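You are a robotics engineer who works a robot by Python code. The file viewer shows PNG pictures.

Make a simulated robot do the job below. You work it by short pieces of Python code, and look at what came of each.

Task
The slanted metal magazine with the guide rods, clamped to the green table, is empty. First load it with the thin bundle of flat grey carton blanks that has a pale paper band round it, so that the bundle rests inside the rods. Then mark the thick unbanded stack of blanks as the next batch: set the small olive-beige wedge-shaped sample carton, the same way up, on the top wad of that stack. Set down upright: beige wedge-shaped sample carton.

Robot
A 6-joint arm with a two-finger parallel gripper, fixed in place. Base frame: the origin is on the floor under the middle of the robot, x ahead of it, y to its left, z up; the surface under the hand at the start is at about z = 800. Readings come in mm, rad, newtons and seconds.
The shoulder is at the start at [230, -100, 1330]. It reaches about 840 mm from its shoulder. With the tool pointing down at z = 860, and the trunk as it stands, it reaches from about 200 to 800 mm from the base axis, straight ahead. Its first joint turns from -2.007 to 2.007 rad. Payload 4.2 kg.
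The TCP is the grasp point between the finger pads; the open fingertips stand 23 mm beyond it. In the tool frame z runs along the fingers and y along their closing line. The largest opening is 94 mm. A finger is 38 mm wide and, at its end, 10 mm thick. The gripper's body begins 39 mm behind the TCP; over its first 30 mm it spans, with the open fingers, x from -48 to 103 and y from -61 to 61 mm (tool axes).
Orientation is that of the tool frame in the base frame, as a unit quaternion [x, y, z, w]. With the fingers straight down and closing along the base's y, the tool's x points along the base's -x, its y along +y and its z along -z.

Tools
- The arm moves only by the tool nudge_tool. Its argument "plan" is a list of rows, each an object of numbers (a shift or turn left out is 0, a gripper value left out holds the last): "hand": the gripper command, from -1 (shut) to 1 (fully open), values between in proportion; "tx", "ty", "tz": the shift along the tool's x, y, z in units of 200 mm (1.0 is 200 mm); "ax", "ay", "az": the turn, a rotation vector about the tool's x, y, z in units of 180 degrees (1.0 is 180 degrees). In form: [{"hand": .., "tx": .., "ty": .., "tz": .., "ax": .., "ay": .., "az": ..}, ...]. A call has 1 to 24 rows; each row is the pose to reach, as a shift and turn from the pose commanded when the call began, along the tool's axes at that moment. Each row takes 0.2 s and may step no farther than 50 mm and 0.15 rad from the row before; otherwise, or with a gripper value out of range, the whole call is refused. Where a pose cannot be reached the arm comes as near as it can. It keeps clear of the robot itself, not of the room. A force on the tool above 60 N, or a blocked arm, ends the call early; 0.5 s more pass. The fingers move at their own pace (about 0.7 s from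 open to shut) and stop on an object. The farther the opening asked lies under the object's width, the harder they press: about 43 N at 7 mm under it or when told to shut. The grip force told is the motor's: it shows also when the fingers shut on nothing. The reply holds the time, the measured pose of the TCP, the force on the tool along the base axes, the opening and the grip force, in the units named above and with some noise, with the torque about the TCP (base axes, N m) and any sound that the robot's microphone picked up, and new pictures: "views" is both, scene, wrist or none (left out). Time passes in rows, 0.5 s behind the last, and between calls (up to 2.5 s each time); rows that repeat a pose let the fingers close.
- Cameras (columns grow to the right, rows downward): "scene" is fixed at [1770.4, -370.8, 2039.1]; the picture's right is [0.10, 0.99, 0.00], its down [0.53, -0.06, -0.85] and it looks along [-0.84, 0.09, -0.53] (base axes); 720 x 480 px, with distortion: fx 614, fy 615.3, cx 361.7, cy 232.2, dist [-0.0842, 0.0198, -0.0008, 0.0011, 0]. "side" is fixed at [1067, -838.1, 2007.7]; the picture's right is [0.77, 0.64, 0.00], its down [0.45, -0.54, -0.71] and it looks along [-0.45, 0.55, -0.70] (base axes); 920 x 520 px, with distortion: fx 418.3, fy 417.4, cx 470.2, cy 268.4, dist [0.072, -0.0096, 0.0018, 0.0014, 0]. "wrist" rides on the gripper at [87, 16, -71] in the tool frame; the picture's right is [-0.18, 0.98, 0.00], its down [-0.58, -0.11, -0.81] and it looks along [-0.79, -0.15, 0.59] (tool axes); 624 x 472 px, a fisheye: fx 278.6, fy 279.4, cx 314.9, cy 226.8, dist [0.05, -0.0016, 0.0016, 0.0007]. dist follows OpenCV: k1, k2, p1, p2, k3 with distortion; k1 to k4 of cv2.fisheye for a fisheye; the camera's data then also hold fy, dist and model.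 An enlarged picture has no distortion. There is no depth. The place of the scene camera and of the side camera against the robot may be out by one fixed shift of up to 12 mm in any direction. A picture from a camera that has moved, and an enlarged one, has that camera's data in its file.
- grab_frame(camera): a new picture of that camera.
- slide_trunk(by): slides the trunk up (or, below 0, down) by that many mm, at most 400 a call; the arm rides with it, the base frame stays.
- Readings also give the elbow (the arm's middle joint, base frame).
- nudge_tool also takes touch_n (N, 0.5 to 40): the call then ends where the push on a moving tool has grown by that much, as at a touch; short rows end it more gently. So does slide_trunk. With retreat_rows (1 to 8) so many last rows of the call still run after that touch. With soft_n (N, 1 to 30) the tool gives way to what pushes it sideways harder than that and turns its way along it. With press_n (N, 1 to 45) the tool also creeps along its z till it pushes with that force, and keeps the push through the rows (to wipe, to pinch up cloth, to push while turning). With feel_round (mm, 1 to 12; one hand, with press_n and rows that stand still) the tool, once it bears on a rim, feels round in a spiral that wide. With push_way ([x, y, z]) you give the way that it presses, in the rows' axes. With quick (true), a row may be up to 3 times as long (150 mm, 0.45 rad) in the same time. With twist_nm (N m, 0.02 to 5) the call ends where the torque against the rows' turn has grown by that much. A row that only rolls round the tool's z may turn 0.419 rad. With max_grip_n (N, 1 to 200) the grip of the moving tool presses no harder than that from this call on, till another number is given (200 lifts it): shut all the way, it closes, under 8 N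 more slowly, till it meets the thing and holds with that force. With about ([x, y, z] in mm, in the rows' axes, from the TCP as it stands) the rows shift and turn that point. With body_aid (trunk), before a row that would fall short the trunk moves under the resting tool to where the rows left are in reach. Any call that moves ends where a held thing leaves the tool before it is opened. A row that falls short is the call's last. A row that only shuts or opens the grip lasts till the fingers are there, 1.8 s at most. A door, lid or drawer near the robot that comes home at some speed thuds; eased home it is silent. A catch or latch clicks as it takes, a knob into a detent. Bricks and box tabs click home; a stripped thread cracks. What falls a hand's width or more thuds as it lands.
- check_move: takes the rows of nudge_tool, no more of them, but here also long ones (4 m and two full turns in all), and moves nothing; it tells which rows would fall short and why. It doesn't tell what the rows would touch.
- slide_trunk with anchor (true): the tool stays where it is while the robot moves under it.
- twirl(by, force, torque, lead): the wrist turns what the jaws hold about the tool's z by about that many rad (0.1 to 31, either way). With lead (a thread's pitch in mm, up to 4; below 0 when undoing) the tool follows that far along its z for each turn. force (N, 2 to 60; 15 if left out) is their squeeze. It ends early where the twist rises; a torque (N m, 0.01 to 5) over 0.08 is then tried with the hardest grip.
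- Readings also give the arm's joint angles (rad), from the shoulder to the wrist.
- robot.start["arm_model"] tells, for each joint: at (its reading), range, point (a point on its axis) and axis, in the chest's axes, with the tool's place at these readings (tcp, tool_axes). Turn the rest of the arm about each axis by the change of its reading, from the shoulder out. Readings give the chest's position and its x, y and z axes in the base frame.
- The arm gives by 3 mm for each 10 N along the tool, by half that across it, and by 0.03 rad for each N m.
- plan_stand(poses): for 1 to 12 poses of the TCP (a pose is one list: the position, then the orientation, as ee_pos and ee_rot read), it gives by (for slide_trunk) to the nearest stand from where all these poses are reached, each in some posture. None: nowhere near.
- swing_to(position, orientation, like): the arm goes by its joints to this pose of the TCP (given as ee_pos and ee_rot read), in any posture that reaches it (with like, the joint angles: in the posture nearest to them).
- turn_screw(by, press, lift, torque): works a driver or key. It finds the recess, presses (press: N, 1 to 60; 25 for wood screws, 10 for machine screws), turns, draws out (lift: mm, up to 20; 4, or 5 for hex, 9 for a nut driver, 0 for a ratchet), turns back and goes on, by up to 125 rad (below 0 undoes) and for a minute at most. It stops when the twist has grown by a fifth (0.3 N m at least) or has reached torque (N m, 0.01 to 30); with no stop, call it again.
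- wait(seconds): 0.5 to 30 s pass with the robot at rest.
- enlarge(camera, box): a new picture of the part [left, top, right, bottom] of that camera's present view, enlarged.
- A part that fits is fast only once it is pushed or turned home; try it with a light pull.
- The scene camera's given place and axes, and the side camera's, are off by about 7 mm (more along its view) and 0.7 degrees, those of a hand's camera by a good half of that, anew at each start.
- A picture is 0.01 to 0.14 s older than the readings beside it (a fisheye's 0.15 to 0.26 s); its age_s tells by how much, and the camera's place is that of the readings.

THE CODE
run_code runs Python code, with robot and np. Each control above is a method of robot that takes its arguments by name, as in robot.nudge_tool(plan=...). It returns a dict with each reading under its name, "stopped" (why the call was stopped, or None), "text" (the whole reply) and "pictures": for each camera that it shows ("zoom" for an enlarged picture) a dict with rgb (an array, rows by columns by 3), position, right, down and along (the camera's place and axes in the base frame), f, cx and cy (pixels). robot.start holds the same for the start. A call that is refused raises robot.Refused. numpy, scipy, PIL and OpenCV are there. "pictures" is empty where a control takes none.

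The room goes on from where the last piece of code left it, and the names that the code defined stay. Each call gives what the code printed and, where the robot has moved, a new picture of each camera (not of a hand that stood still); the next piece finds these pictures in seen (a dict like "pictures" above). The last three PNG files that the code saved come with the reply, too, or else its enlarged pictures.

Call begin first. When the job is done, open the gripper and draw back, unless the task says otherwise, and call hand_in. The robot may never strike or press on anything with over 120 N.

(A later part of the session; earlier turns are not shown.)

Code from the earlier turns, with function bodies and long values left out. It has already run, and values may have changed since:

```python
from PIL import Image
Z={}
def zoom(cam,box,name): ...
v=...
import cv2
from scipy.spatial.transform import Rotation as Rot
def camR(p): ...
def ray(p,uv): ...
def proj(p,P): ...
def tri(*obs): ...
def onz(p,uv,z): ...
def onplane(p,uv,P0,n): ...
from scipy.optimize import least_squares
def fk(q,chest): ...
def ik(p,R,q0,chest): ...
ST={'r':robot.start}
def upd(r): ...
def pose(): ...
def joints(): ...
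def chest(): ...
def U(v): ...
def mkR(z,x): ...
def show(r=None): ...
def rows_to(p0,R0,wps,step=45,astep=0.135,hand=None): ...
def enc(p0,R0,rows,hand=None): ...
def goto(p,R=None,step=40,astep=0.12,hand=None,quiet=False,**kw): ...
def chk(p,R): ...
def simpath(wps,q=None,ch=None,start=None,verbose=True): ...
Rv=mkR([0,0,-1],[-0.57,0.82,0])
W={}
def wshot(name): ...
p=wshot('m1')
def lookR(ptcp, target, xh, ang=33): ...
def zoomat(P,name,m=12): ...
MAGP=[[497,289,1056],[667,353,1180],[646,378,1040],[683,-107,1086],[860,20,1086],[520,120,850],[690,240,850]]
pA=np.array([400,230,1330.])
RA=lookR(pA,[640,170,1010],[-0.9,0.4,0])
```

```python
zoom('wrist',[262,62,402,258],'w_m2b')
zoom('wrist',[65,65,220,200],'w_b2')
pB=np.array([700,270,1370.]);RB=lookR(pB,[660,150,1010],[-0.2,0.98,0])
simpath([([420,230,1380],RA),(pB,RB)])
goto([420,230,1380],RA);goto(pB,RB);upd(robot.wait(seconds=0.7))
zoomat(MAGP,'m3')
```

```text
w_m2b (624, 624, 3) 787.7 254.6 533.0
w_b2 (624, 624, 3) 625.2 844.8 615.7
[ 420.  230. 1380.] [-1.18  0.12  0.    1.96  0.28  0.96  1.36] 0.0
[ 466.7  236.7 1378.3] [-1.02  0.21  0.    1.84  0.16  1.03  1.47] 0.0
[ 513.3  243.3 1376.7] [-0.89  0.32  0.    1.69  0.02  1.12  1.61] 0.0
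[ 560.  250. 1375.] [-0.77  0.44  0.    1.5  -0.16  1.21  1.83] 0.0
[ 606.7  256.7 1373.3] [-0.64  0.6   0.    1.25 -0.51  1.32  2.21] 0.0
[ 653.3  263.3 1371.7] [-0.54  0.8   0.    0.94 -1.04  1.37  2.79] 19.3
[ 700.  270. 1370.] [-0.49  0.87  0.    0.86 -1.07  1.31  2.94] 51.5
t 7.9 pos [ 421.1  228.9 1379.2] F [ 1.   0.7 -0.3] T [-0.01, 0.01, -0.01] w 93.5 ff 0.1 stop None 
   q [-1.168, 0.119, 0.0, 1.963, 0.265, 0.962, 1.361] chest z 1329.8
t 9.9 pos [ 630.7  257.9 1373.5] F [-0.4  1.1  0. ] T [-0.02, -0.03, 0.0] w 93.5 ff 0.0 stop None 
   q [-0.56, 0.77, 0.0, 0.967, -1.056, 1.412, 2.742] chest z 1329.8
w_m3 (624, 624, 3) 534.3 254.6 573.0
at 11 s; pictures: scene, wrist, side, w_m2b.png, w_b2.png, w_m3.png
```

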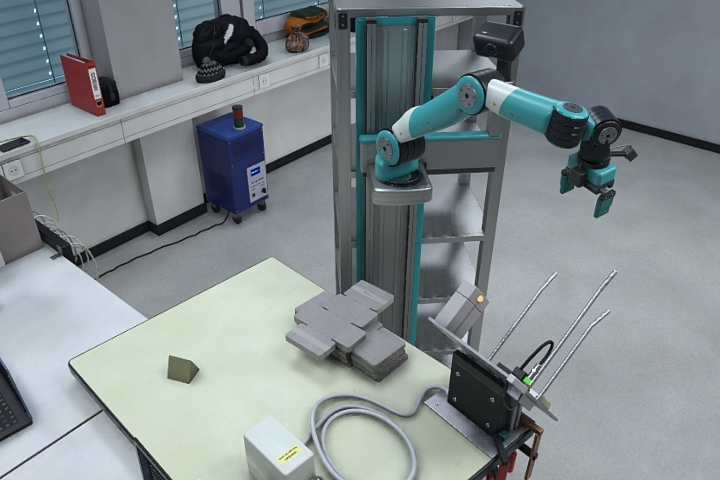

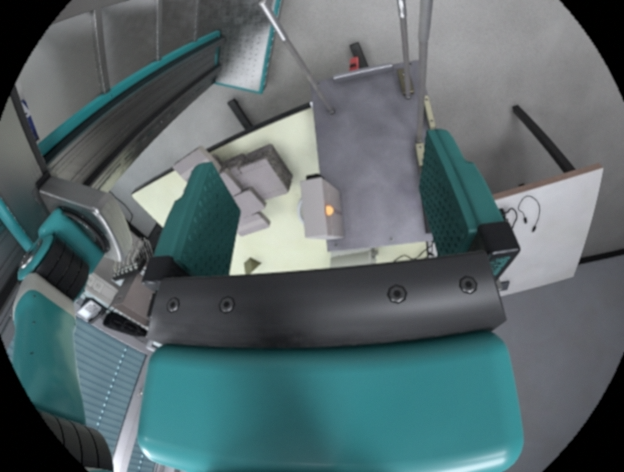

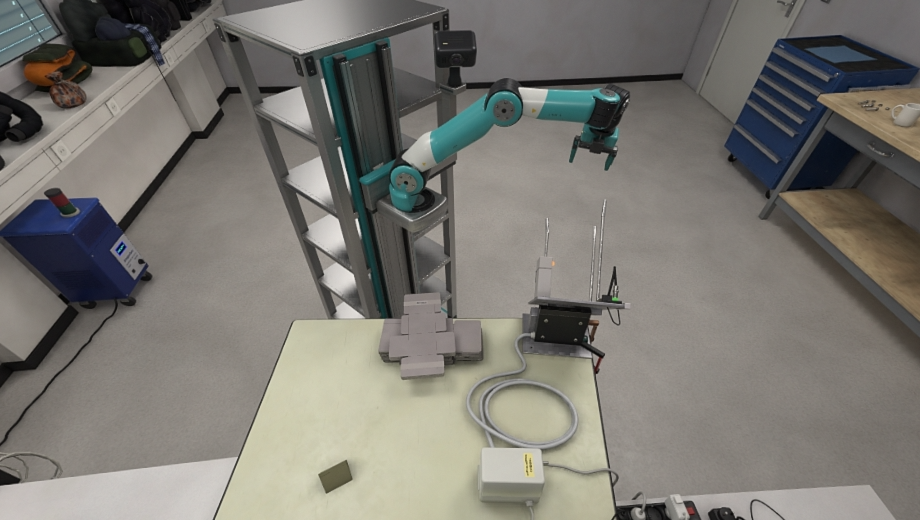

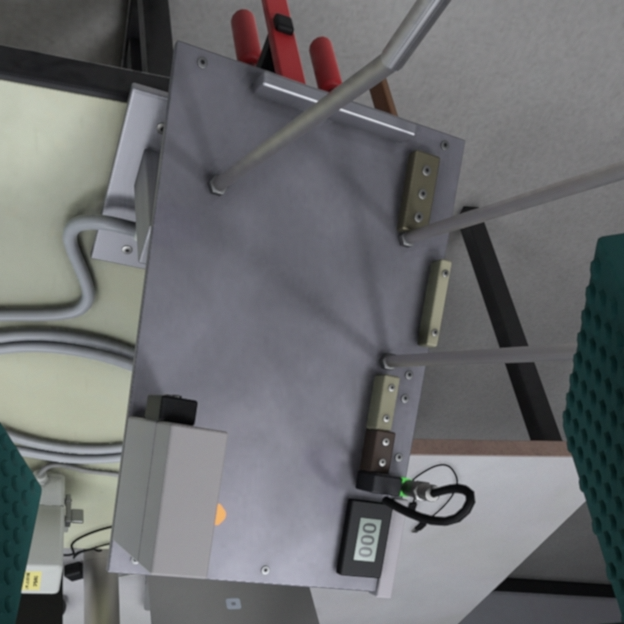

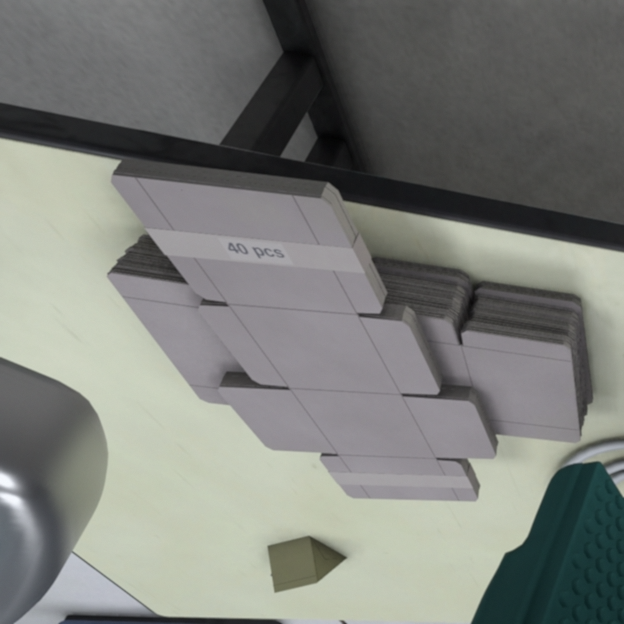

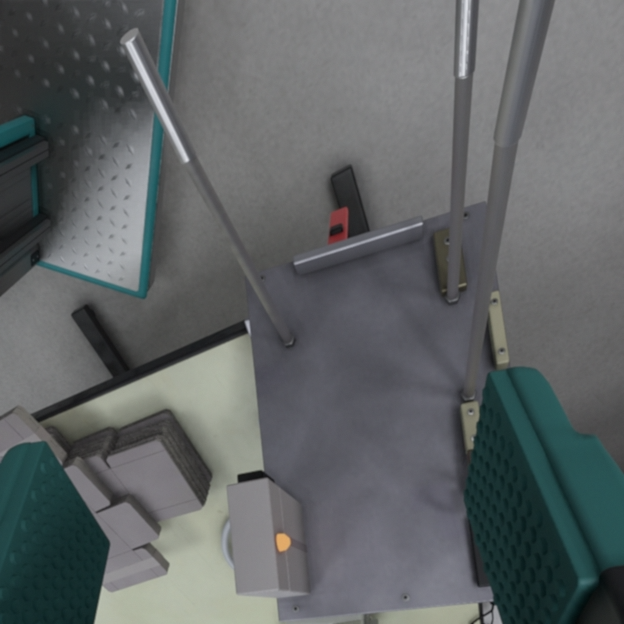

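```python
print(ST['r']['text'])
def goto(p,R=None,step=40,astep=0.12,hand=None,quiet=False,**kw):
    p0,R0=pose(); R=R0 if R is None else R; p=np.array(p,float)
    rows=rows_to(p0,R0,[(p,R)],step,astep)
    while rows:
        ch,rows=rows[:22],rows[22:]
        r=upd(robot.nudge_tool(plan=enc(p0,R0,ch,hand),**kw))
        if r['stopped'] or np.linalg.norm(pose()[0]-ch[-1][0])>12: break
        p0,R0=ch[-1]
    pe,Re=pose(); e=np.linalg.norm(pe-p); ea=np.linalg.norm(Rot.from_matrix(Re.T@R).as_rotvec())
    if not quiet: show(r); print('   err mm %.1f rad %.3f'%(e,ea))
    r['ok']=(not r['stopped']) and e<8 and ea<0.05
    if not r['ok']: print('!! NOT REACHED', r['text'][:600])
    return r
Rd=mkR([0,0,-1],[-1,0,0])
pC=np.array([520,-330,1130.]);RC=lookR(pC,[410,-290,880],[1,-0.2,0],30)
print(RC)
o=simpath([([560,50,1400],mkR([0,0,-1],[-1,0.3,0])),([560,-250,1300],Rd)])
```

```text
clock: 10.6
ee_pos: [630.4, 257.9, 1373.4]
ee_rot: [0.536, 0.84, -0.009, -0.082]
ft_force: [0.8, -0.2, -0.1]
mean force: [0.36, 0.29, 0.03]
wrist_torque: [-0.02, -0.02, -0.01]
grip_width: 93.5
finger_force: 0.0
joint angles: [-0.56, 0.77, 0.0, 0.969, -1.054, 1.41, 2.74]
elbow: [457.7, 41.3, 1556.4]
trunk travel left (down, up): [-925.0, 65.0]
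chest position: [229.3, -0.4, 1329.8]
chest axes: [[1.0, 0.0, -0.0001], [0.0, 1.0, 0.0], [0.0001, 0.0, 1.0]]
[[ 1.  -0.2 -0. ]
 [-0.2 -1.   0.1]
 [-0.1 -0.1 -1. ]]
[ 616.3  216.3 1378.7] [-0.5   0.78  0.    0.91 -1.47  1.47  2.92] 11.1
[ 602.2  174.7 1384. ] [-0.45  0.7   0.    1.03 -1.47  1.5   2.71] 30.8
[ 588.2  133.2 1389.4] [-0.39  0.61  0.    1.14 -1.47  1.53  2.48] 49.5
[ 574.1   91.6 1394.7] [-0.32  0.51  0.    1.24 -1.47  1.56  2.24] 66.8
[ 560.   50. 1400.] [-0.23  0.41  0.    1.34 -1.47  1.57  1.99] 82.4
[ 560.     0.  1383.3] [-0.09  0.4   0.    1.4  -1.47  1.57  1.8 ] 99.6
[ 560.   -50.  1366.7] [ 0.05  0.4   0.    1.43 -1.47  1.57  1.61] 114.4
[ 560. -100. 1350.] [ 0.2   0.43  0.    1.43 -1.47  1.57  1.41] 126.6
[ 560.  -150.  1333.3] [ 0.35  0.48  0.    1.39 -1.47  1.57  1.22] 135.6
[ 560.  -200.  1316.7] [ 0.48  0.56  0.    1.33 -1.47  1.57  1.04] 140.8
[ 560. -250. 1300.] [ 0.6   0.66  0.    1.23 -1.47  1.57  0.87] 141.4
at 11 s; pictures: none, as the robot has not moved
```

```python
def quat(R): return [float(x) for x in Rot.from_matrix(R).as_quat()]
def swing(p,R,like=None):
    kw={} if like is None else dict(like=[float(x) for x in like])
    r=upd(robot.swing_to(position=[float(x) for x in p],orientation=quat(R),**kw)); show(r); return r
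q,e=ik(np.array([560,-150,1380.]),Rd,[0,0.3,0,1.5,0,1.3,0],chest());print(q,e)
swing([560,-150,1380],Rd,q)
pC=np.array([420,-330,1130.])
RC=mkR([0,0,-1],[-0.73,-0.68,0])
pC=np.array([390,-360,1120.])
simpath([([450,-380,1300],RC),(pC,RC)])
```

```text
[ 0.1  0.   0.   2.1 -0.   1.1 -0.1] 3.334050160960114e-13
t 14.2 pos [ 559.6 -150.4 1380.2] F [-0.4  0.1  0.1] T [0.03, -0.02, 0.0] w 93.5 ff 0.0 stop None 
   q [0.154, 0.024, 0.0, 2.065, -0.003, 1.049, -0.152] chest z 1329.6
[ 537.7 -196.3 1364.2] [ 0.31  0.02  0.    2.13 -0.01  1.   -0.45] 0.0
[ 515.8 -242.2 1348.1] [ 0.46  0.03  0.    2.17 -0.01  0.94 -0.76] 0.0
[ 493.8 -288.2 1332.1] [ 0.62  0.07  0.    2.18 -0.    0.89 -1.07] 0.0
[ 471.9 -334.1 1316. ] [ 0.77  0.13  0.    2.17 -0.    0.84 -1.37] 0.0
[ 450. -380. 1300.] [ 0.9   0.2   0.    2.13 -0.    0.81 -1.65] 0.0
[ 435. -375. 1255.] [ 0.93  0.27  0.    2.23 -0.    0.65 -1.68] 0.0
[ 420. -370. 1210.] [ 0.96  0.35  0.    2.31 -0.    0.48 -1.71] 0.0
[ 405. -365. 1165.] [ 0.99  0.46  0.    2.37 -0.    0.31 -1.74] 0.0
[ 390. -360. 1120.] [ 1.02  0.59  0.    2.41 -0.    0.14 -1.77] 0.0
at 14 s; pictures: scene, wrist, side
```

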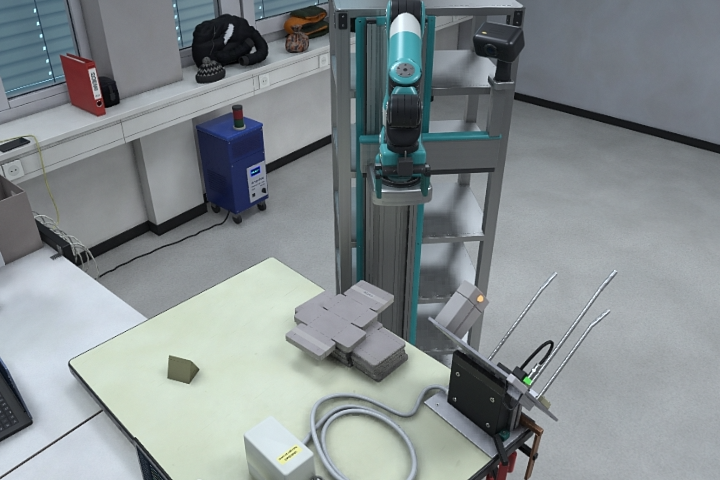

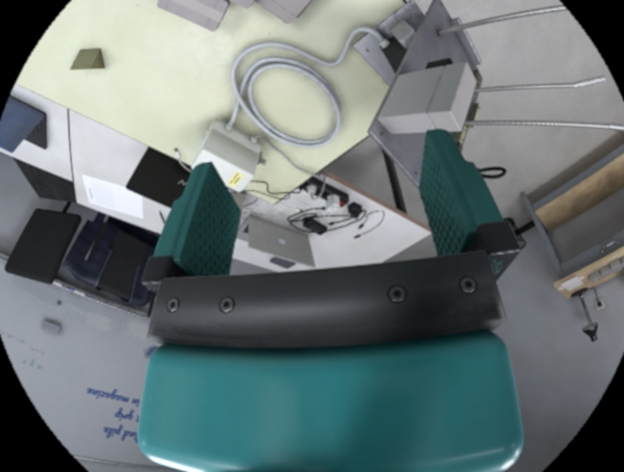

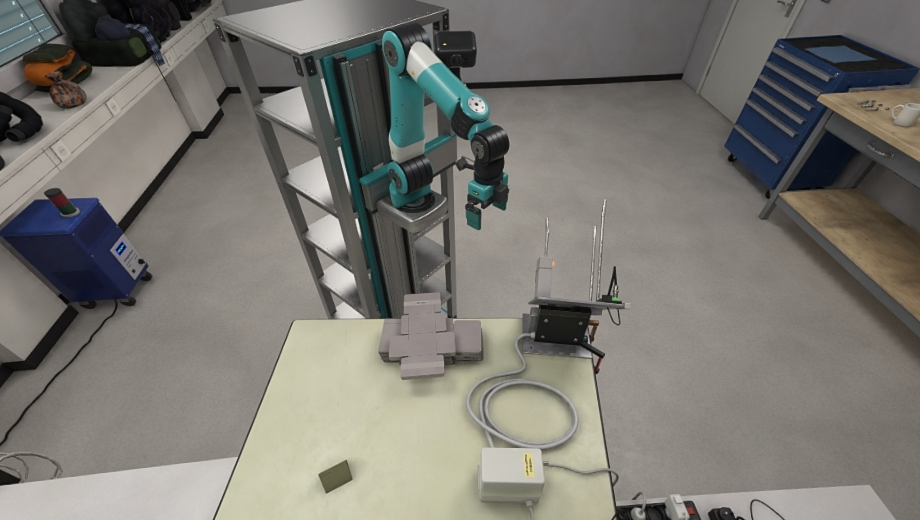

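```python
BP=[[250,-220,890],[350,-120,890],[470,-450,890],[570,-350,890],[600,-210,860],[520,-120,860],[290,-370,860],[370,-450,860]]
pC=np.array([390,-360,1150.]);RC=lookR(pC,[420,-290,880],[-0.73,-0.68,0],32)
o=simpath([([450,-380,1300],RC),(pC,RC)],verbose=False);print(max(e for q,e in o),o[-1][0])
if goto([450,-380,1300],RC)['ok']: goto(pC,RC)
upd(robot.wait(seconds=0.7))
zoomat(BP,'b3',5)
```

```text
9.548896023731184e-12 [ 0.9  0.5  0.   2.4  0.2  0.3 -1.7]
t 16.2 pos [ 448.8 -378.8 1301. ] F [-0.5  0.  -0.4] T [0.01, 0.02, -0.03] w 93.5 ff 0.0 stop None 
   q [0.757, 0.23, 0.0, 2.107, 0.276, 0.852, -1.714] chest z 1329.6
   err mm 2.0 rad 0.005
t 17.7 pos [ 390.3 -360.  1150.5] F [-0.3  0.4  0.3] T [-0.01, 0.01, 0.0] w 93.5 ff 0.1 stop None 
   q [0.862, 0.511, 0.0, 2.396, 0.194, 0.274, -1.662] chest z 1329.6
   err mm 0.6 rad 0.007
w_b3 (624, 624, 3) 493.7 239.8 595.3
at 18 s; pictures: scene, wrist, side, w_b3.png
```

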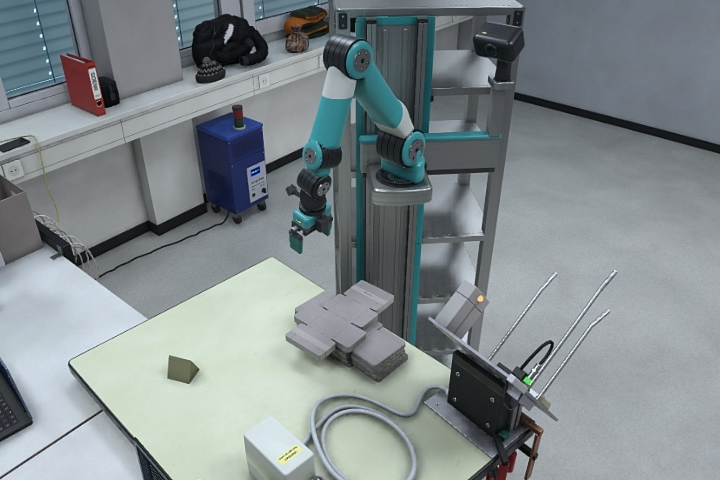

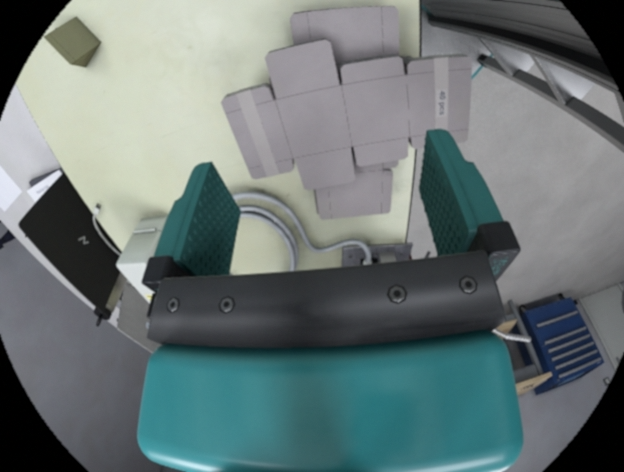

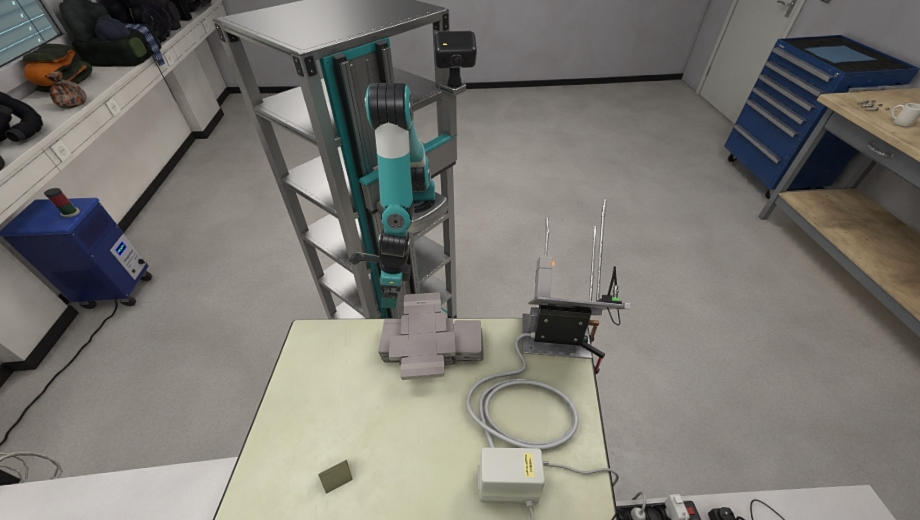

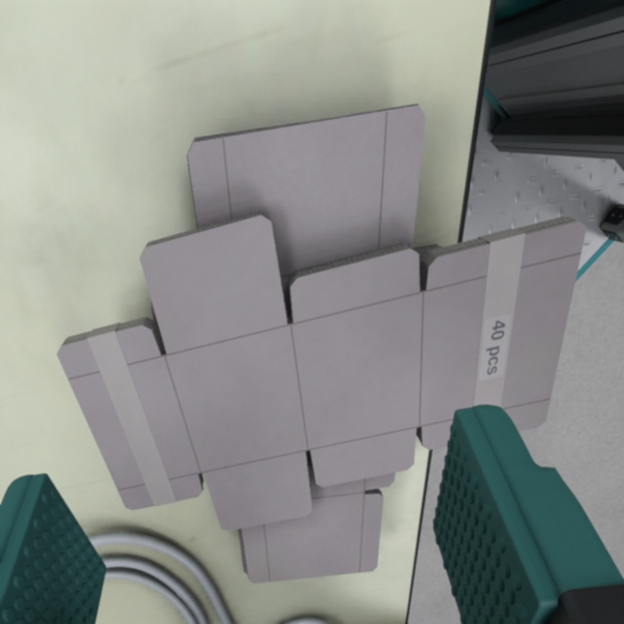

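```python
zoom('wrist',[25,0,125,85],'w_wedge1')
pD=np.array([520,-230,1120.]);RD=lookR(pD,[400,-280,880],[0.8,0.3,0],32)
print(RD)
for R_ in [RD]:
    o=simpath([([480,-330,1200],mkR([0,0,-1],[0.3,-1,0])),(pD,R_)],verbose=True)
pD=np.array([520,-370,1100.]);RD=lookR(pD,[420,-290,880],[0.5,-0.85,0],32)
o=simpath([([480,-380,1200],mkR([0,0,-1],[0.,-1,0])),(pD,RD)],verbose=True)
```

```text
w_wedge1 (624, 624, 3) 415.4 890.7 890.7
[[ 0.9  0.4 -0.1]
 [ 0.4 -0.9  0. ]
 [-0.1 -0.  -1. ]]
[ 405.4 -355.3 1158.6] [ 0.83  0.49  0.    2.39  0.17  0.29 -1.82] 0.0
[ 420.3 -350.3 1166.9] [ 0.81  0.46  0.    2.38  0.14  0.31 -1.98] 0.0
[ 435.2 -345.2 1175.2] [ 0.79  0.44  0.    2.36  0.11  0.34 -2.14] 0.0
[ 450.2 -340.1 1183.4] [ 0.77  0.42  0.    2.34  0.07  0.38 -2.29] 0.0
[ 465.1 -335.1 1191.7] [ 0.76  0.41  0.    2.31  0.04  0.42 -2.45] 0.0
[ 480. -330. 1200.] [ 0.74  0.4   0.    2.28 -0.    0.46 -2.6 ] 0.0
[ 484.4 -318.9 1191.1] [ 0.71  0.42  0.    2.29 -0.    0.44 -2.75] 0.0
[ 488.9 -307.8 1182.2] [ 0.68  0.44  0.    2.3  -0.    0.42 -2.9 ] 0.0
[ 493.3 -296.7 1173.3] [ 0.62  0.46  0.    2.31  0.    0.4  -3.  ] 10.4
[ 497.8 -285.6 1164.4] [ 0.5   0.49  0.    2.33  0.03  0.37 -3.  ] 41.6
[ 502.2 -274.4 1155.6] [ 0.37  0.51  0.    2.35  0.07  0.32 -3.  ] 71.9
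[ 506.7 -263.3 1146.7] [ 0.24  0.54  0.    2.4   0.11  0.24 -3.  ] 100.7
[ 511.1 -252.2 1137.8] [ 0.1   0.58  0.    2.46  0.17  0.13 -3.  ] 127.7
[ 515.6 -241.1 1128.9] [-0.04  0.63  0.    2.54  0.24 -0.03 -3.  ] 151.9
[ 520. -230. 1120.] [-0.17  0.72  0.    2.57  0.3  -0.14 -3.  ] 173.3
[ 408.4 -364.3 1160.2] [ 0.85  0.49  0.    2.36  0.16  0.31 -1.82] 0.0
[ 426.3 -368.2 1170.2] [ 0.85  0.48  0.    2.31  0.13  0.36 -1.97] 0.0
[ 444.2 -372.2 1180.1] [ 0.84  0.46  0.    2.27  0.09  0.41 -2.12] 0.0
[ 462.1 -376.1 1190.1] [ 0.84  0.46  0.    2.21  0.04  0.47 -2.27] 0.0
[ 480. -380. 1200.] [ 0.84  0.46  0.    2.15 -0.    0.53 -2.41] 0.0
[ 493.3 -376.7 1166.7] [ 0.79  0.57  0.    2.11  0.03  0.5  -2.55] 0.0
[ 506.7 -373.3 1133.3] [ 0.74  0.68  0.    2.06  0.07  0.49 -2.69] 0.0
[ 520. -370. 1100.] [ 0.68  0.78  0.    2.    0.11  0.47 -2.83] 0.0
at 18 s; pictures: w_wedge1.png
```

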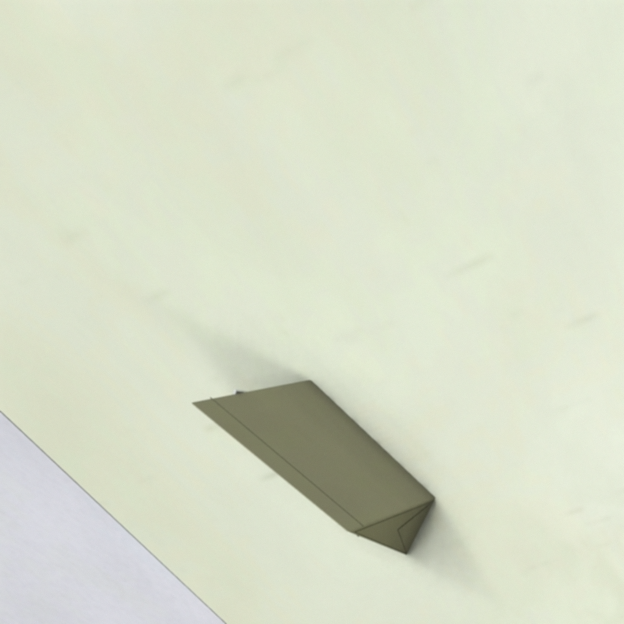

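```python
pD=np.array([530,-390,1080.]);RD=lookR(pD,[420,-290,880],[0.45,-0.89,0],34)
if goto([480,-380,1170],mkR([0,0,-1],[0.,-1,0]))['ok']: goto(pD,RD)
upd(robot.wait(seconds=0.7))
zoomat(BP,'b4',5)
```

```text
t 20.2 pos [ 480.1 -379.6 1169.8] F [-0.8 -0.4  0.1] T [0.01, -0.02, -0.01] w 93.5 ff 0.1 stop None 
   q [0.85, 0.534, 0.0, 2.162, -0.009, 0.443, -2.421] chest z 1329.6
   err mm 0.5 rad 0.008
t 21.6 pos [ 528.7 -391.9 1080.2] F [0.2 0.1 0.2] T [-0.03, -0.02, 0.03] w 93.5 ff 0.0 stop None 
   q [0.698, 0.888, 0.0, 1.841, 0.138, 0.604, -2.784] chest z 1329.6
   err mm 2.3 rad 0.010
w_b4 (624, 624, 3) 494.6 293.2 594.1
at 22 s; pictures: scene, wrist, side, w_b4.png
```

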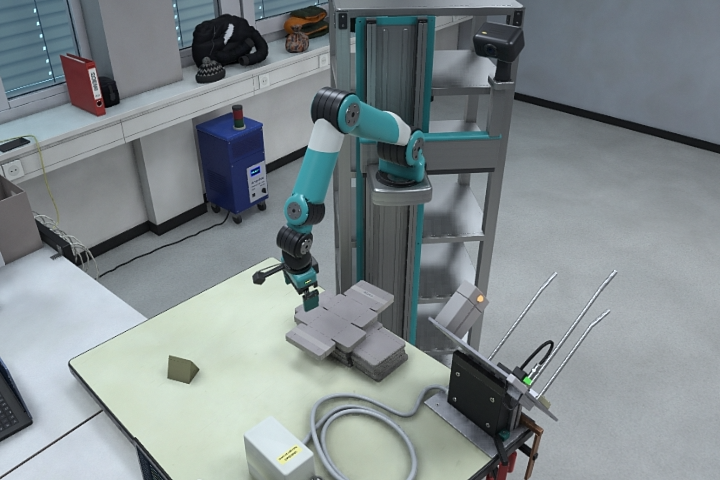

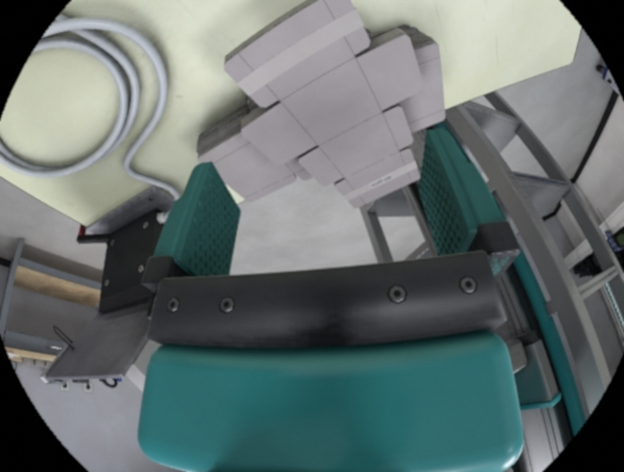

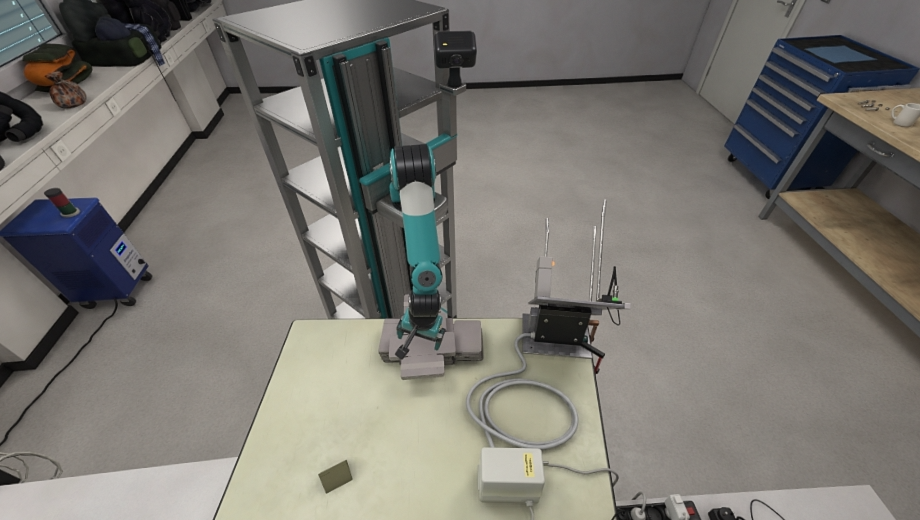

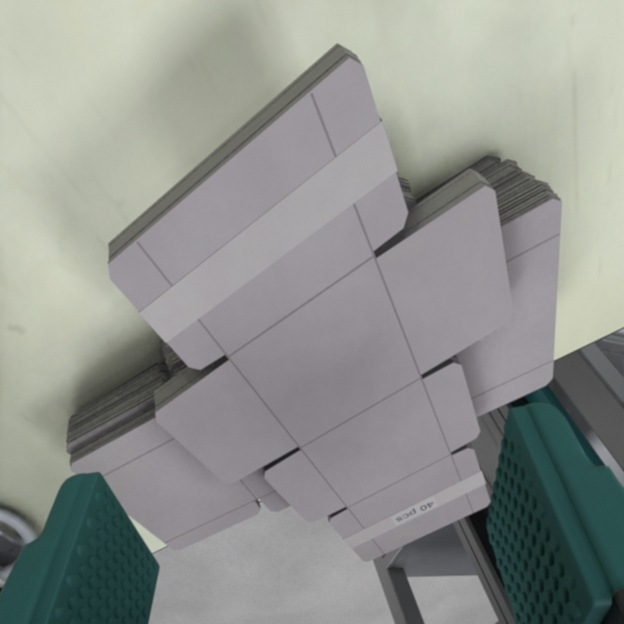

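```python
OBS={
's_stack':dict(N_L=(332,360),N_R=(467,351),M_L=(334,256),M_R=(464,248),F_L=(335,162),F_R=(459,154),E1_L=(337,68),E1_R=(455,60),E0_L=(331,453),E0_R=(470,444)),
'c_stack':dict(N_L=(186,231),N_R=(267,277),M_L=(253,181),M_R=(332,224),F_L=(314,136),F_R=(392,176),E0_R=(209,323)),
'w_b3':dict(N_L=(164,355),N_R=(201,473),M_L=(291,323),M_R=(307,451),F_L=(423,291),F_R=(419,427),E0_L=(68,378),E0_R=(116,490),E1_L=(580,254),E1_R=(550,400)),
'w_b4':dict(N_L=(375,256),N_R=(229,357),M_L=(421,377),M_R=(299,447),F_L=(451,455),F_R=(347,507),E0_L=(311,93),E0_R=(137,243),E1_R=(384,554),E1_L=(473,513)),
'w_b2':dict(F_L=(227,305),F_R=(358,314),M_L=(289,388),M_R=(402,395),N_L=(337,456),N_R=(437,459),E1_L=(135,178),E1_R=(293,195),E0_L=(366,498),E0_R=(455,499),wrL=(267,546),wrR=(309,537)),
'w_m1':dict(t1=(116,131),t3=(404,89),t2=(470,250),lamp=(176,532)),
'w_m1b':dict(b1=(108,369),b3=(385,332),b2=(401,498),sA=(59,242),sB=(411,190),LL=(29,233),LR=(443,170),k1=(63,172),k3=(491,122),k2=(574,322)),
'w_m1c':dict(sC=(308,479),sD=(118,495),UL=(86,516)),
'w_m2b':dict(b1=(217,185),b3=(406,238),b2=(388,361),sA=(202,63),sB=(445,145),sC=(265,570),sD=(135,561),LL=(178,41),LR=(465,140),UL=(109,573),k1=(389,64)),
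'w_m2':dict(t1=(309,167),t3=(484,256),t2=(533,418),k3=(409,311)),
'w_m3':dict(t1=(130,36),k1=(188,161),k3=(464,76),k2=(506,143),b1=(289,342),b3=(452,299),b2=(469,397),sA=(262,277),sB=(466,215),sC=(406,597),sD=(297,608),UL=(279,620),LR=(487,202),lamp=(283,542)),
'c_mag':dict(t1=(428,47),t2=(553,44),t3=(540,124),lamp=(271,99),k1=(401,77),k3=(503,154),k2=(521,81)),
's_mag':dict(t1=(549,91),t2=(685,48),t3=(660,110),lamp=(564,197),UL=(507,290)),
'c_wedge':dict(wrL=(246,151),wrR=(408,189),wbL=(231,320),wbR=(393,358),wcR=(469,252)),
's_wedge':dict(wrL=(293,229),wrR=(553,98),wbL=(371,406),wbR=(613,285)),
'w_wedge1':dict(wrL=(192,403),wrR=(352,533),wcL=(311,380),wcR=(435,500),wbR=(406,553)),
}
del OBS['w_b2']['wrL'],OBS['w_b2']['wrR']
def grp(n): return {'w':0,'c':1,'s':2}[n[0]]
def corr(p,c):
    R=camR(p);q=dict(p);q['position']=np.array(p['position'])+R.T@c[:3]
    R2=Rot.from_rotvec(c[3:]).as_matrix()@R;q['right'],q['down'],q['along']=R2;return q
def BA(OBS,verbose=True):
    names=sorted({k for o in OBS.values() for k in o if sum(k in oo for oo in OBS.values())>1})
    X0=np.array([tri(*[(Z[v],o[k]) for v,o in OBS.items() if k in o])[0] for k in names])
    keys=sorted({tuple(np.round(Z[v]['position'],-1)) for v in OBS if v[0]=='w'})
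    def cam(x,v):
        p=corr(Z[v],x[6*grp(v):6*grp(v)+6])
        if v[0]=='w':
            i=keys.index(tuple(np.round(Z[v]['position'],-1)));p=corr(p,x[18+6*i:24+6*i])
        return p
    nc=18+6*len(keys)
    sig=np.r_[[4]*3,[.007]*3,[10]*3,[.012]*3,[10]*3,[.012]*3,np.tile([.6,.6,.6,.002,.002,.002],len(keys))]
    def f(x,det=False):
        X=x[nc:].reshape(-1,3);res=[];D={}
        for v,o in OBS.items():
            p=cam(x,v);ks=[k for k in o if k in names]
            e=(proj(p,X[[names.index(k) for k in ks]])-np.array([o[k] for k in ks]))/(1.2 if Z[v]['f']<3000 else 3);res.append(e.ravel());D[v]=dict(zip(ks,np.round(np.linalg.norm(e,axis=1),1).tolist()))
        return D if det else np.r_[np.concatenate(res),x[:nc]/sig]
    s=least_squares(f,np.r_[np.zeros(nc),X0.ravel()],loss='soft_l1',x_scale=np.r_[sig,np.ones(X0.size)])
    if verbose:
        for v,d in f(s.x,True).items(): print(v,d)
        for g in range(3): print(s.x[6*g:6*g+3],np.degrees(s.x[6*g+3:6*g+6]).round(2).tolist())
    return dict(zip(names,s.x[nc:].reshape(-1,3))),s.x[:18].reshape(3,6),{v:cam(s.x,v) for v in OBS}
P,CC,CAM=BA(OBS)
for k,v in P.items(): print(k,v)
```

```text
s_stack {'N_L': 0.6, 'N_R': 0.6, 'M_L': 0.7, 'M_R': 0.2, 'F_L': 0.6, 'F_R': 0.4, 'E1_L': 0.3, 'E1_R': 0.3, 'E0_L': 0.6, 'E0_R': 1.8}
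c_stack {'N_L': 0.6, 'N_R': 1.0, 'M_L': 0.5, 'M_R': 0.6, 'F_L': 1.6, 'F_R': 1.1, 'E0_R': 0.8}
w_b3 {'N_L': 0.1, 'N_R': 0.3, 'M_L': 0.5, 'M_R': 0.2, 'F_L': 0.5, 'F_R': 0.3, 'E0_L': 0.3, 'E0_R': 1.7, 'E1_L': 0.3, 'E1_R': 0.2}
w_b4 {'N_L': 0.3, 'N_R': 0.7, 'M_L': 0.1, 'M_R': 0.3, 'F_L': 0.7, 'F_R': 0.1, 'E0_L': 0.4, 'E0_R': 1.1, 'E1_R': 0.3, 'E1_L': 0.3}
w_b2 {'F_L': 0.1, 'F_R': 0.6, 'M_L': 0.3, 'M_R': 0.3, 'N_L': 0.4, 'N_R': 1.0, 'E1_L': 0.3, 'E1_R': 0.3, 'E0_L': 3.0, 'E0_R': 3.6}
w_m1 {'t1': 0.8, 't3': 0.2, 't2': 0.2, 'lamp': 0.7}
w_m1b {'b1': 0.5, 'b3': 0.7, 'b2': 0.3, 'sA': 0.3, 'sB': 0.1, 'LL': 0.1, 'LR': 0.4, 'k1': 1.5, 'k3': 0.7, 'k2': 0.4}
w_m1c {'sC': 0.2, 'sD': 0.4, 'UL': 0.1}
w_m2b {'b1': 1.0, 'b3': 0.7, 'b2': 0.6, 'sA': 0.8, 'sB': 0.5, 'sC': 0.3, 'sD': 1.2, 'LL': 0.1, 'LR': 0.3, 'UL': 6.8, 'k1': 1.6}
w_m2 {'t1': 0.5, 't3': 0.1, 't2': 0.3, 'k3': 1.4}
w_m3 {'t1': 0.4, 'k1': 0.3, 'k3': 0.4, 'k2': 0.5, 'b1': 0.4, 'b3': 1.0, 'b2': 1.2, 'sA': 0.8, 'sB': 0.4, 'sC': 0.1, 'sD': 0.8, 'UL': 2.7, 'LR': 0.4, 'lamp': 0.3}
c_mag {'t1': 0.3, 't2': 0.8, 't3': 0.5, 'lamp': 2.5, 'k1': 2.2, 'k3': 0.3, 'k2': 1.4}
s_mag {'t1': 0.5, 't2': 0.3, 't3': 0.8, 'lamp': 1.2, 'UL': 15.6}
c_wedge {'wrL': 0.5, 'wrR': 2.2, 'wbL': 0.5, 'wbR': 0.8, 'wcR': 0.5}
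s_wedge {'wrL': 0.6, 'wrR': 1.1, 'wbL': 0.3, 'wbR': 0.6}
w_wedge1 {'wrL': 0.2, 'wrR': 0.3, 'wcR': 0.2, 'wbR': 0.1}
[-1.6 -2.3 -0.5] [0.24, 0.07, 0.03]
[ 3.  10.3  3.2] [0.13, -0.01, 0.14]
[ 1.3 -7.3 -0.9] [-0.0, -0.34, 0.02]
E0_L [ 493.2 -430.9  880.6]
E0_R [ 557.6 -367.   880.5]
E1_L [ 259.2 -194.4  881.7]
E1_R [ 323.2 -130.4  881.3]
F_L [ 324.3 -260.8  882. ]
F_R [ 388.6 -196.6  880.9]
LL [585.2 102.7 809.5]
LR [796.  237.8 807.3]
M_L [ 383.2 -320.1  880.9]
M_R [ 448.6 -256.4  881. ]
N_L [ 444.1 -381.5  881.9]
N_R [ 508.3 -317.1  880.8]
UL [ 719.4 -110.2 1105.1]
b1 [648.7  80.9 882.9]
b2 [824.6 119.4 959.4]
b3 [789.2 170.3 881.4]
k1 [ 544.5  242.3 1039.7]
k2 [ 697.3  312.9 1146. ]
k3 [ 689.2  322.1 1028.9]
lamp [ 681.2   29.9 1130. ]
sA [602.4 110.2 820.2]
sB [780.4 224.1 818.6]
sC [ 820.   -22.4 1104. ]
sD [ 727.4  -82.3 1104.5]
t1 [ 508.5  291.8 1059.1]
t2 [ 675.6  356.6 1180.6]
t3 [ 658.3  378.4 1044.9]
wbL [ 532.6 -774.8  795.6]
wbR [ 559.5 -711.1  796.1]
wcR [ 507.8 -688.   797.6]
wrL [ 507.  -763.3  857.3]
wrR [ 533.5 -697.1  857.6]
at 22 s; pictures: none, as the robot has not moved
```

```python
del OBS['s_mag']['UL'],OBS['w_m2b']['UL'],OBS['w_b2']['E0_L'],OBS['w_b2']['E0_R']
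P,CC,CAM=BA(OBS,False)
print(CC[:,:3],np.degrees(CC[:,3:]).round(2).tolist())
pp=np.array([P[k] for k in ['sA','sB','sC','sD','LL','LR','UL']]);c=pp.mean(0)
n=np.linalg.svd(pp-c)[2][2];n*=np.sign(n[2])
wv=U(P['LR']-P['LL']);print('n',n.round(3).tolist(),'w',wv.round(3).tolist(), 'rod',U(P['k1']-P['b1']).round(3).tolist(),U(P['k2']-P['b2']).round(3).tolist(),U(P['k3']-P['b3']).round(3).tolist())
wv=U(np.cross(n,[0,0,1.]));wv*=np.sign(wv[0]);print(wv.round(3).tolist(),np.degrees(np.arccos(n[2])))
sv=np.cross(wv,n);sv*=np.sign(sv[2]);rv=np.cross(sv,n)
RM=np.array([rv,sv,n]).T;OM=(P['LL']+P['LR'])/2;OM=OM-n*((OM-c)@n)
for k in ['LL','LR','UL','sA','sB','sC','sD','b1','k1','t1','b3','k3','t3','b2','k2','t2','lamp']: print(k,RM.T@(P[k]-OM))
av=U((P['E1_L']+P['E1_R']-P['E0_L']-P['E0_R'])*[1,1,0]);RB_=np.array([np.cross(av,[0,0,1]),av,[0,0,1]]).T;OB=(P['N_L']+P['N_R'])/2
for k in ['E0_L','E0_R','N_L','N_R','M_L','M_R','F_L','F_R','E1_L','E1_R']: print(k,RB_.T@(P[k]-OB))
print(OB,av.round(3).tolist())
def rect(p,img,O,R,xr,yr,h=0,sc=2.0,grid=20):
    xs=np.arange(xr[0],xr[1],1/sc);ys=np.arange(yr[1],yr[0],-1/sc);X,Y=np.meshgrid(xs,ys)
    Pw=O+np.stack([X.ravel(),Y.ravel(),np.full(X.size,h)],1)@R.T
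    uv=proj(p,Pw).astype(np.float32);im=cv2.remap(np.ascontiguousarray(img),uv[:,0].reshape(X.shape),uv[:,1].reshape(X.shape),cv2.INTER_CUBIC)
    ov=im.copy()
    for x in range(int(np.ceil(xr[0]/grid))*grid,int(xr[1]),grid):
        u=int(round((x-xr[0])*sc));cv2.line(ov,(u,0),(u,im.shape[0]),(0,120,255),1)
    for y in range(int(np.ceil(yr[0]/grid))*grid,int(yr[1]),grid):
        v=int(round((yr[1]-y)*sc));cv2.line(ov,(0,v),(im.shape[1],v),(0,120,255),1)
    im=cv2.addWeighted(ov,.3,im,.7,0)
    for x in range(int(np.ceil(xr[0]/grid/2))*grid*2,int(xr[1]),grid*2): cv2.putText(im,str(x),(int((x-xr[0])*sc)-8,12),0,.4,(255,0,0),1)
    for y in range(int(np.ceil(yr[0]/grid))*grid,int(yr[1]),grid): cv2.putText(im,str(y),(0,int((yr[1]-y)*sc)+4),0,.4,(255,0,0),1)
    return im
Image.fromarray(rect(CAM['w_b3'],Z['w_b3']['rgb'],OB,RB_,(-200,220),(-100,290))).save('r1.png')
Image.fromarray(np.hstack([rect(CAM[v],Z[v]['rgb'],OM,RM,(-160,160),(-30,430)) for v in ['w_m1','w_m2b']])).save('r2.png')
```

```text
[[-1.6 -2.8 -0.7]
 [ 1.3  9.2  2.7]
 [-2.3 -2.7 -0.4]] [[0.22, 0.08, 0.06], [0.18, -0.06, 0.15], [-0.16, -0.46, 0.07]]
n [-0.418, 0.663, 0.621] w [0.842, 0.54, -0.009] rod [-0.42, 0.651, 0.632] [-0.427, 0.651, 0.627] [-0.426, 0.649, 0.63]
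[0.846, 0.533, -0.0] 51.59520971629027
LL [125.1   1.5  -2.3]
LR [-125.1   -1.5   -2.2]
UL [123.  386.9   0.9]
sA [106.5  11.6   2.3]
sB [-104.6    9.3    2.3]
sC [ -6.9 375.3  -0.1]
sD [103.3 376.5  -0.9]
b1 [83.  91.4  2.4]
k1 [ 84.9  94.9 249.8]
t1 [ 89.   72.1 309.6]
b3 [-83.4  89.6   2. ]
k3 [-80.   92.2 235.3]
t3 [-83.9  65.  295.6]
b2 [-86.2 189.2   2.1]
k2 [-82.  191.6 298.5]
t2 [-86.8 188.6 358.3]
lamp [ 82.8 322.3 107.2]
E0_L [-45.2 -70.3  -0.5]
E0_R [ 45.5 -70.4   0. ]
N_L [-45.5  -0.3   0.5]
N_R [45.5  0.3 -0.5]
M_L [-45.5  86.3  -0.6]
M_R [45.7 85.6 -0.4]
F_L [-45.7 170.1   0.4]
F_R [ 45.3 170.5  -0.5]
E1_L [-45.2 263.2   0.2]
E1_R [ 45.4 263.6  -0.2]
[ 476.  -349.6  880.6] [-0.704, 0.71, 0.0]
at 22 s; pictures: r1.png, r2.png
```

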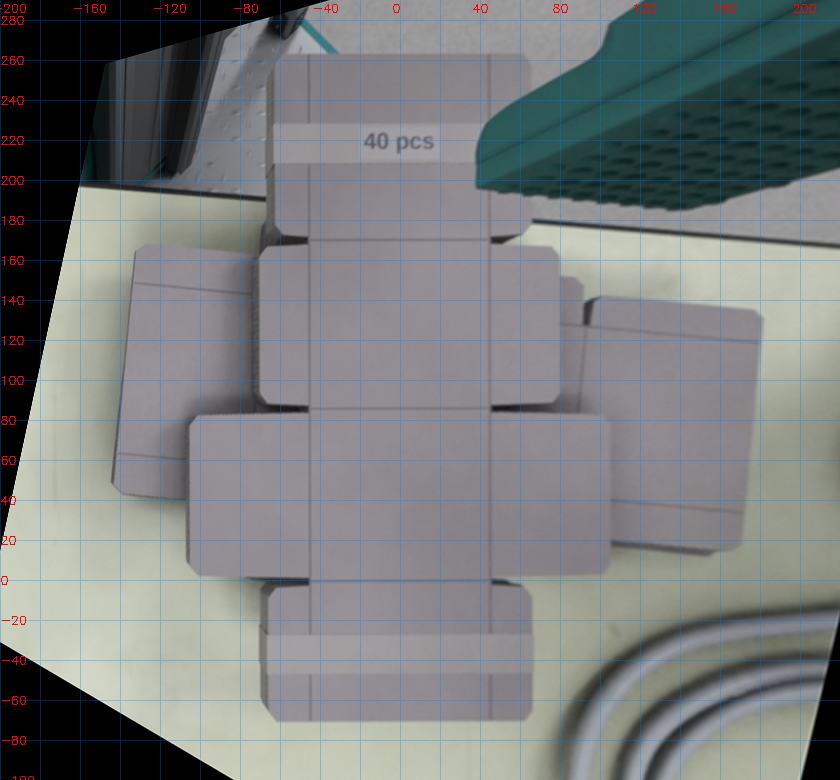

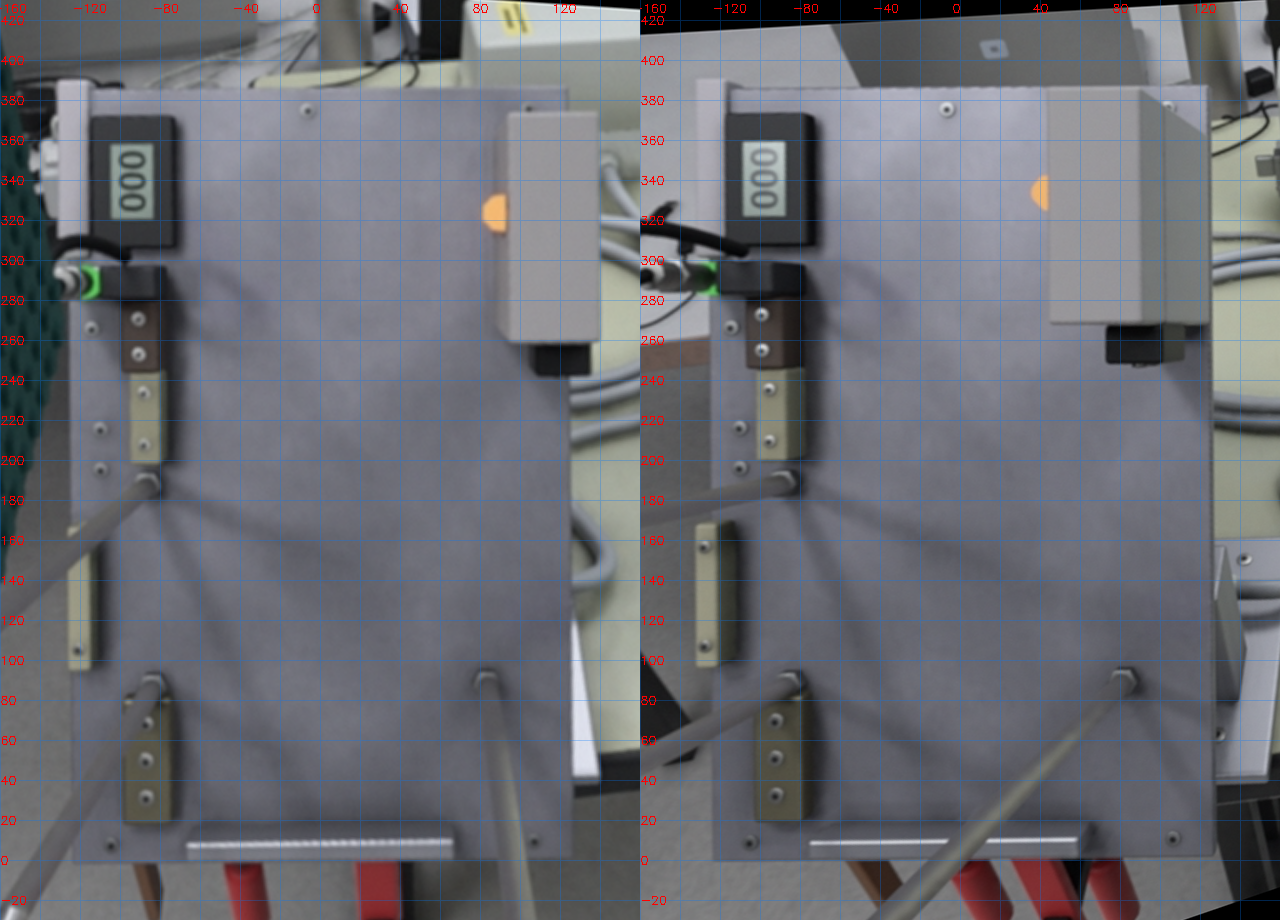

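```python
def cz(name): return corr(Z[name],CC[grp(name)])
Rg=mkR([0,0,-1],[0.1,-0.995,0])
Rg=mkR([0,0,-1],[-0.105,-0.994,0])
goto([600,-400,1200],Rg);upd(robot.wait(seconds=0.5))
sc=corr(robot.start['pictures']['scene'],CC[1]);sd=corr(robot.start['pictures']['side'],CC[2])
def zoomc(cam,Pc,half,name):
    c=sc if cam=='scene' else sd;u,v=proj(c,Pc)[0];Wd,Ht=(720,480) if cam=='scene' else (920,520)
    hx=half*Wd/Ht
    return zoom(cam,[int(max(0,u-hx)),int(max(0,v-half)),int(min(Wd,u+hx)),int(min(Ht,v+half))],name)
def drawpts(name,pts,col=(255,0,0),lines=None,out=None,im=None):
    p=cz(name);im=np.ascontiguousarray(p['rgb']).copy() if im is None else im;uv=proj(p,pts)
    for u,v in uv: cv2.circle(im,(int(round(u)),int(round(v))),2,col,-1)
    for a,b in (lines or []): cv2.line(im,tuple(np.round(uv[a]).astype(int).tolist()),tuple(np.round(uv[b]).astype(int).tolist()),col,1)
    Image.fromarray(im).save((out or name)+'.png');return im
p0,R0=pose()
zoomc('scene',p0+[0,0,80],60,'c_g1')
Image.fromarray(rect(cz('c_g1'),Z['c_g1']['rgb'],p0,np.array([-R0[:,0],-R0[:,2],np.cross(R0[:,0],R0[:,2])]).T,(-160,120),(-60,300))).save('r1.png')
zoom('side',[300,130,480,340],'s_col')
```

```text
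t 23.8 pos [ 600.9 -398.3 1201.6] F [ 0.4  0.7 -0.4] T [-0.01, -0.02, -0.01] w 93.5 ff 0.0 stop None 
   q [0.677, 0.653, 0.0, 1.759, 0.0, 0.73, -2.149] chest z 1329.6
   err mm 2.5 rad 0.006
c_g1 (482, 720, 3) 2438.6 635.1 229.6
s_col (518, 920, 3) 1033.6 656.0 340.6
at 24 s; pictures: scene, wrist, side, c_g1.png, r1.png, s_col.png
```

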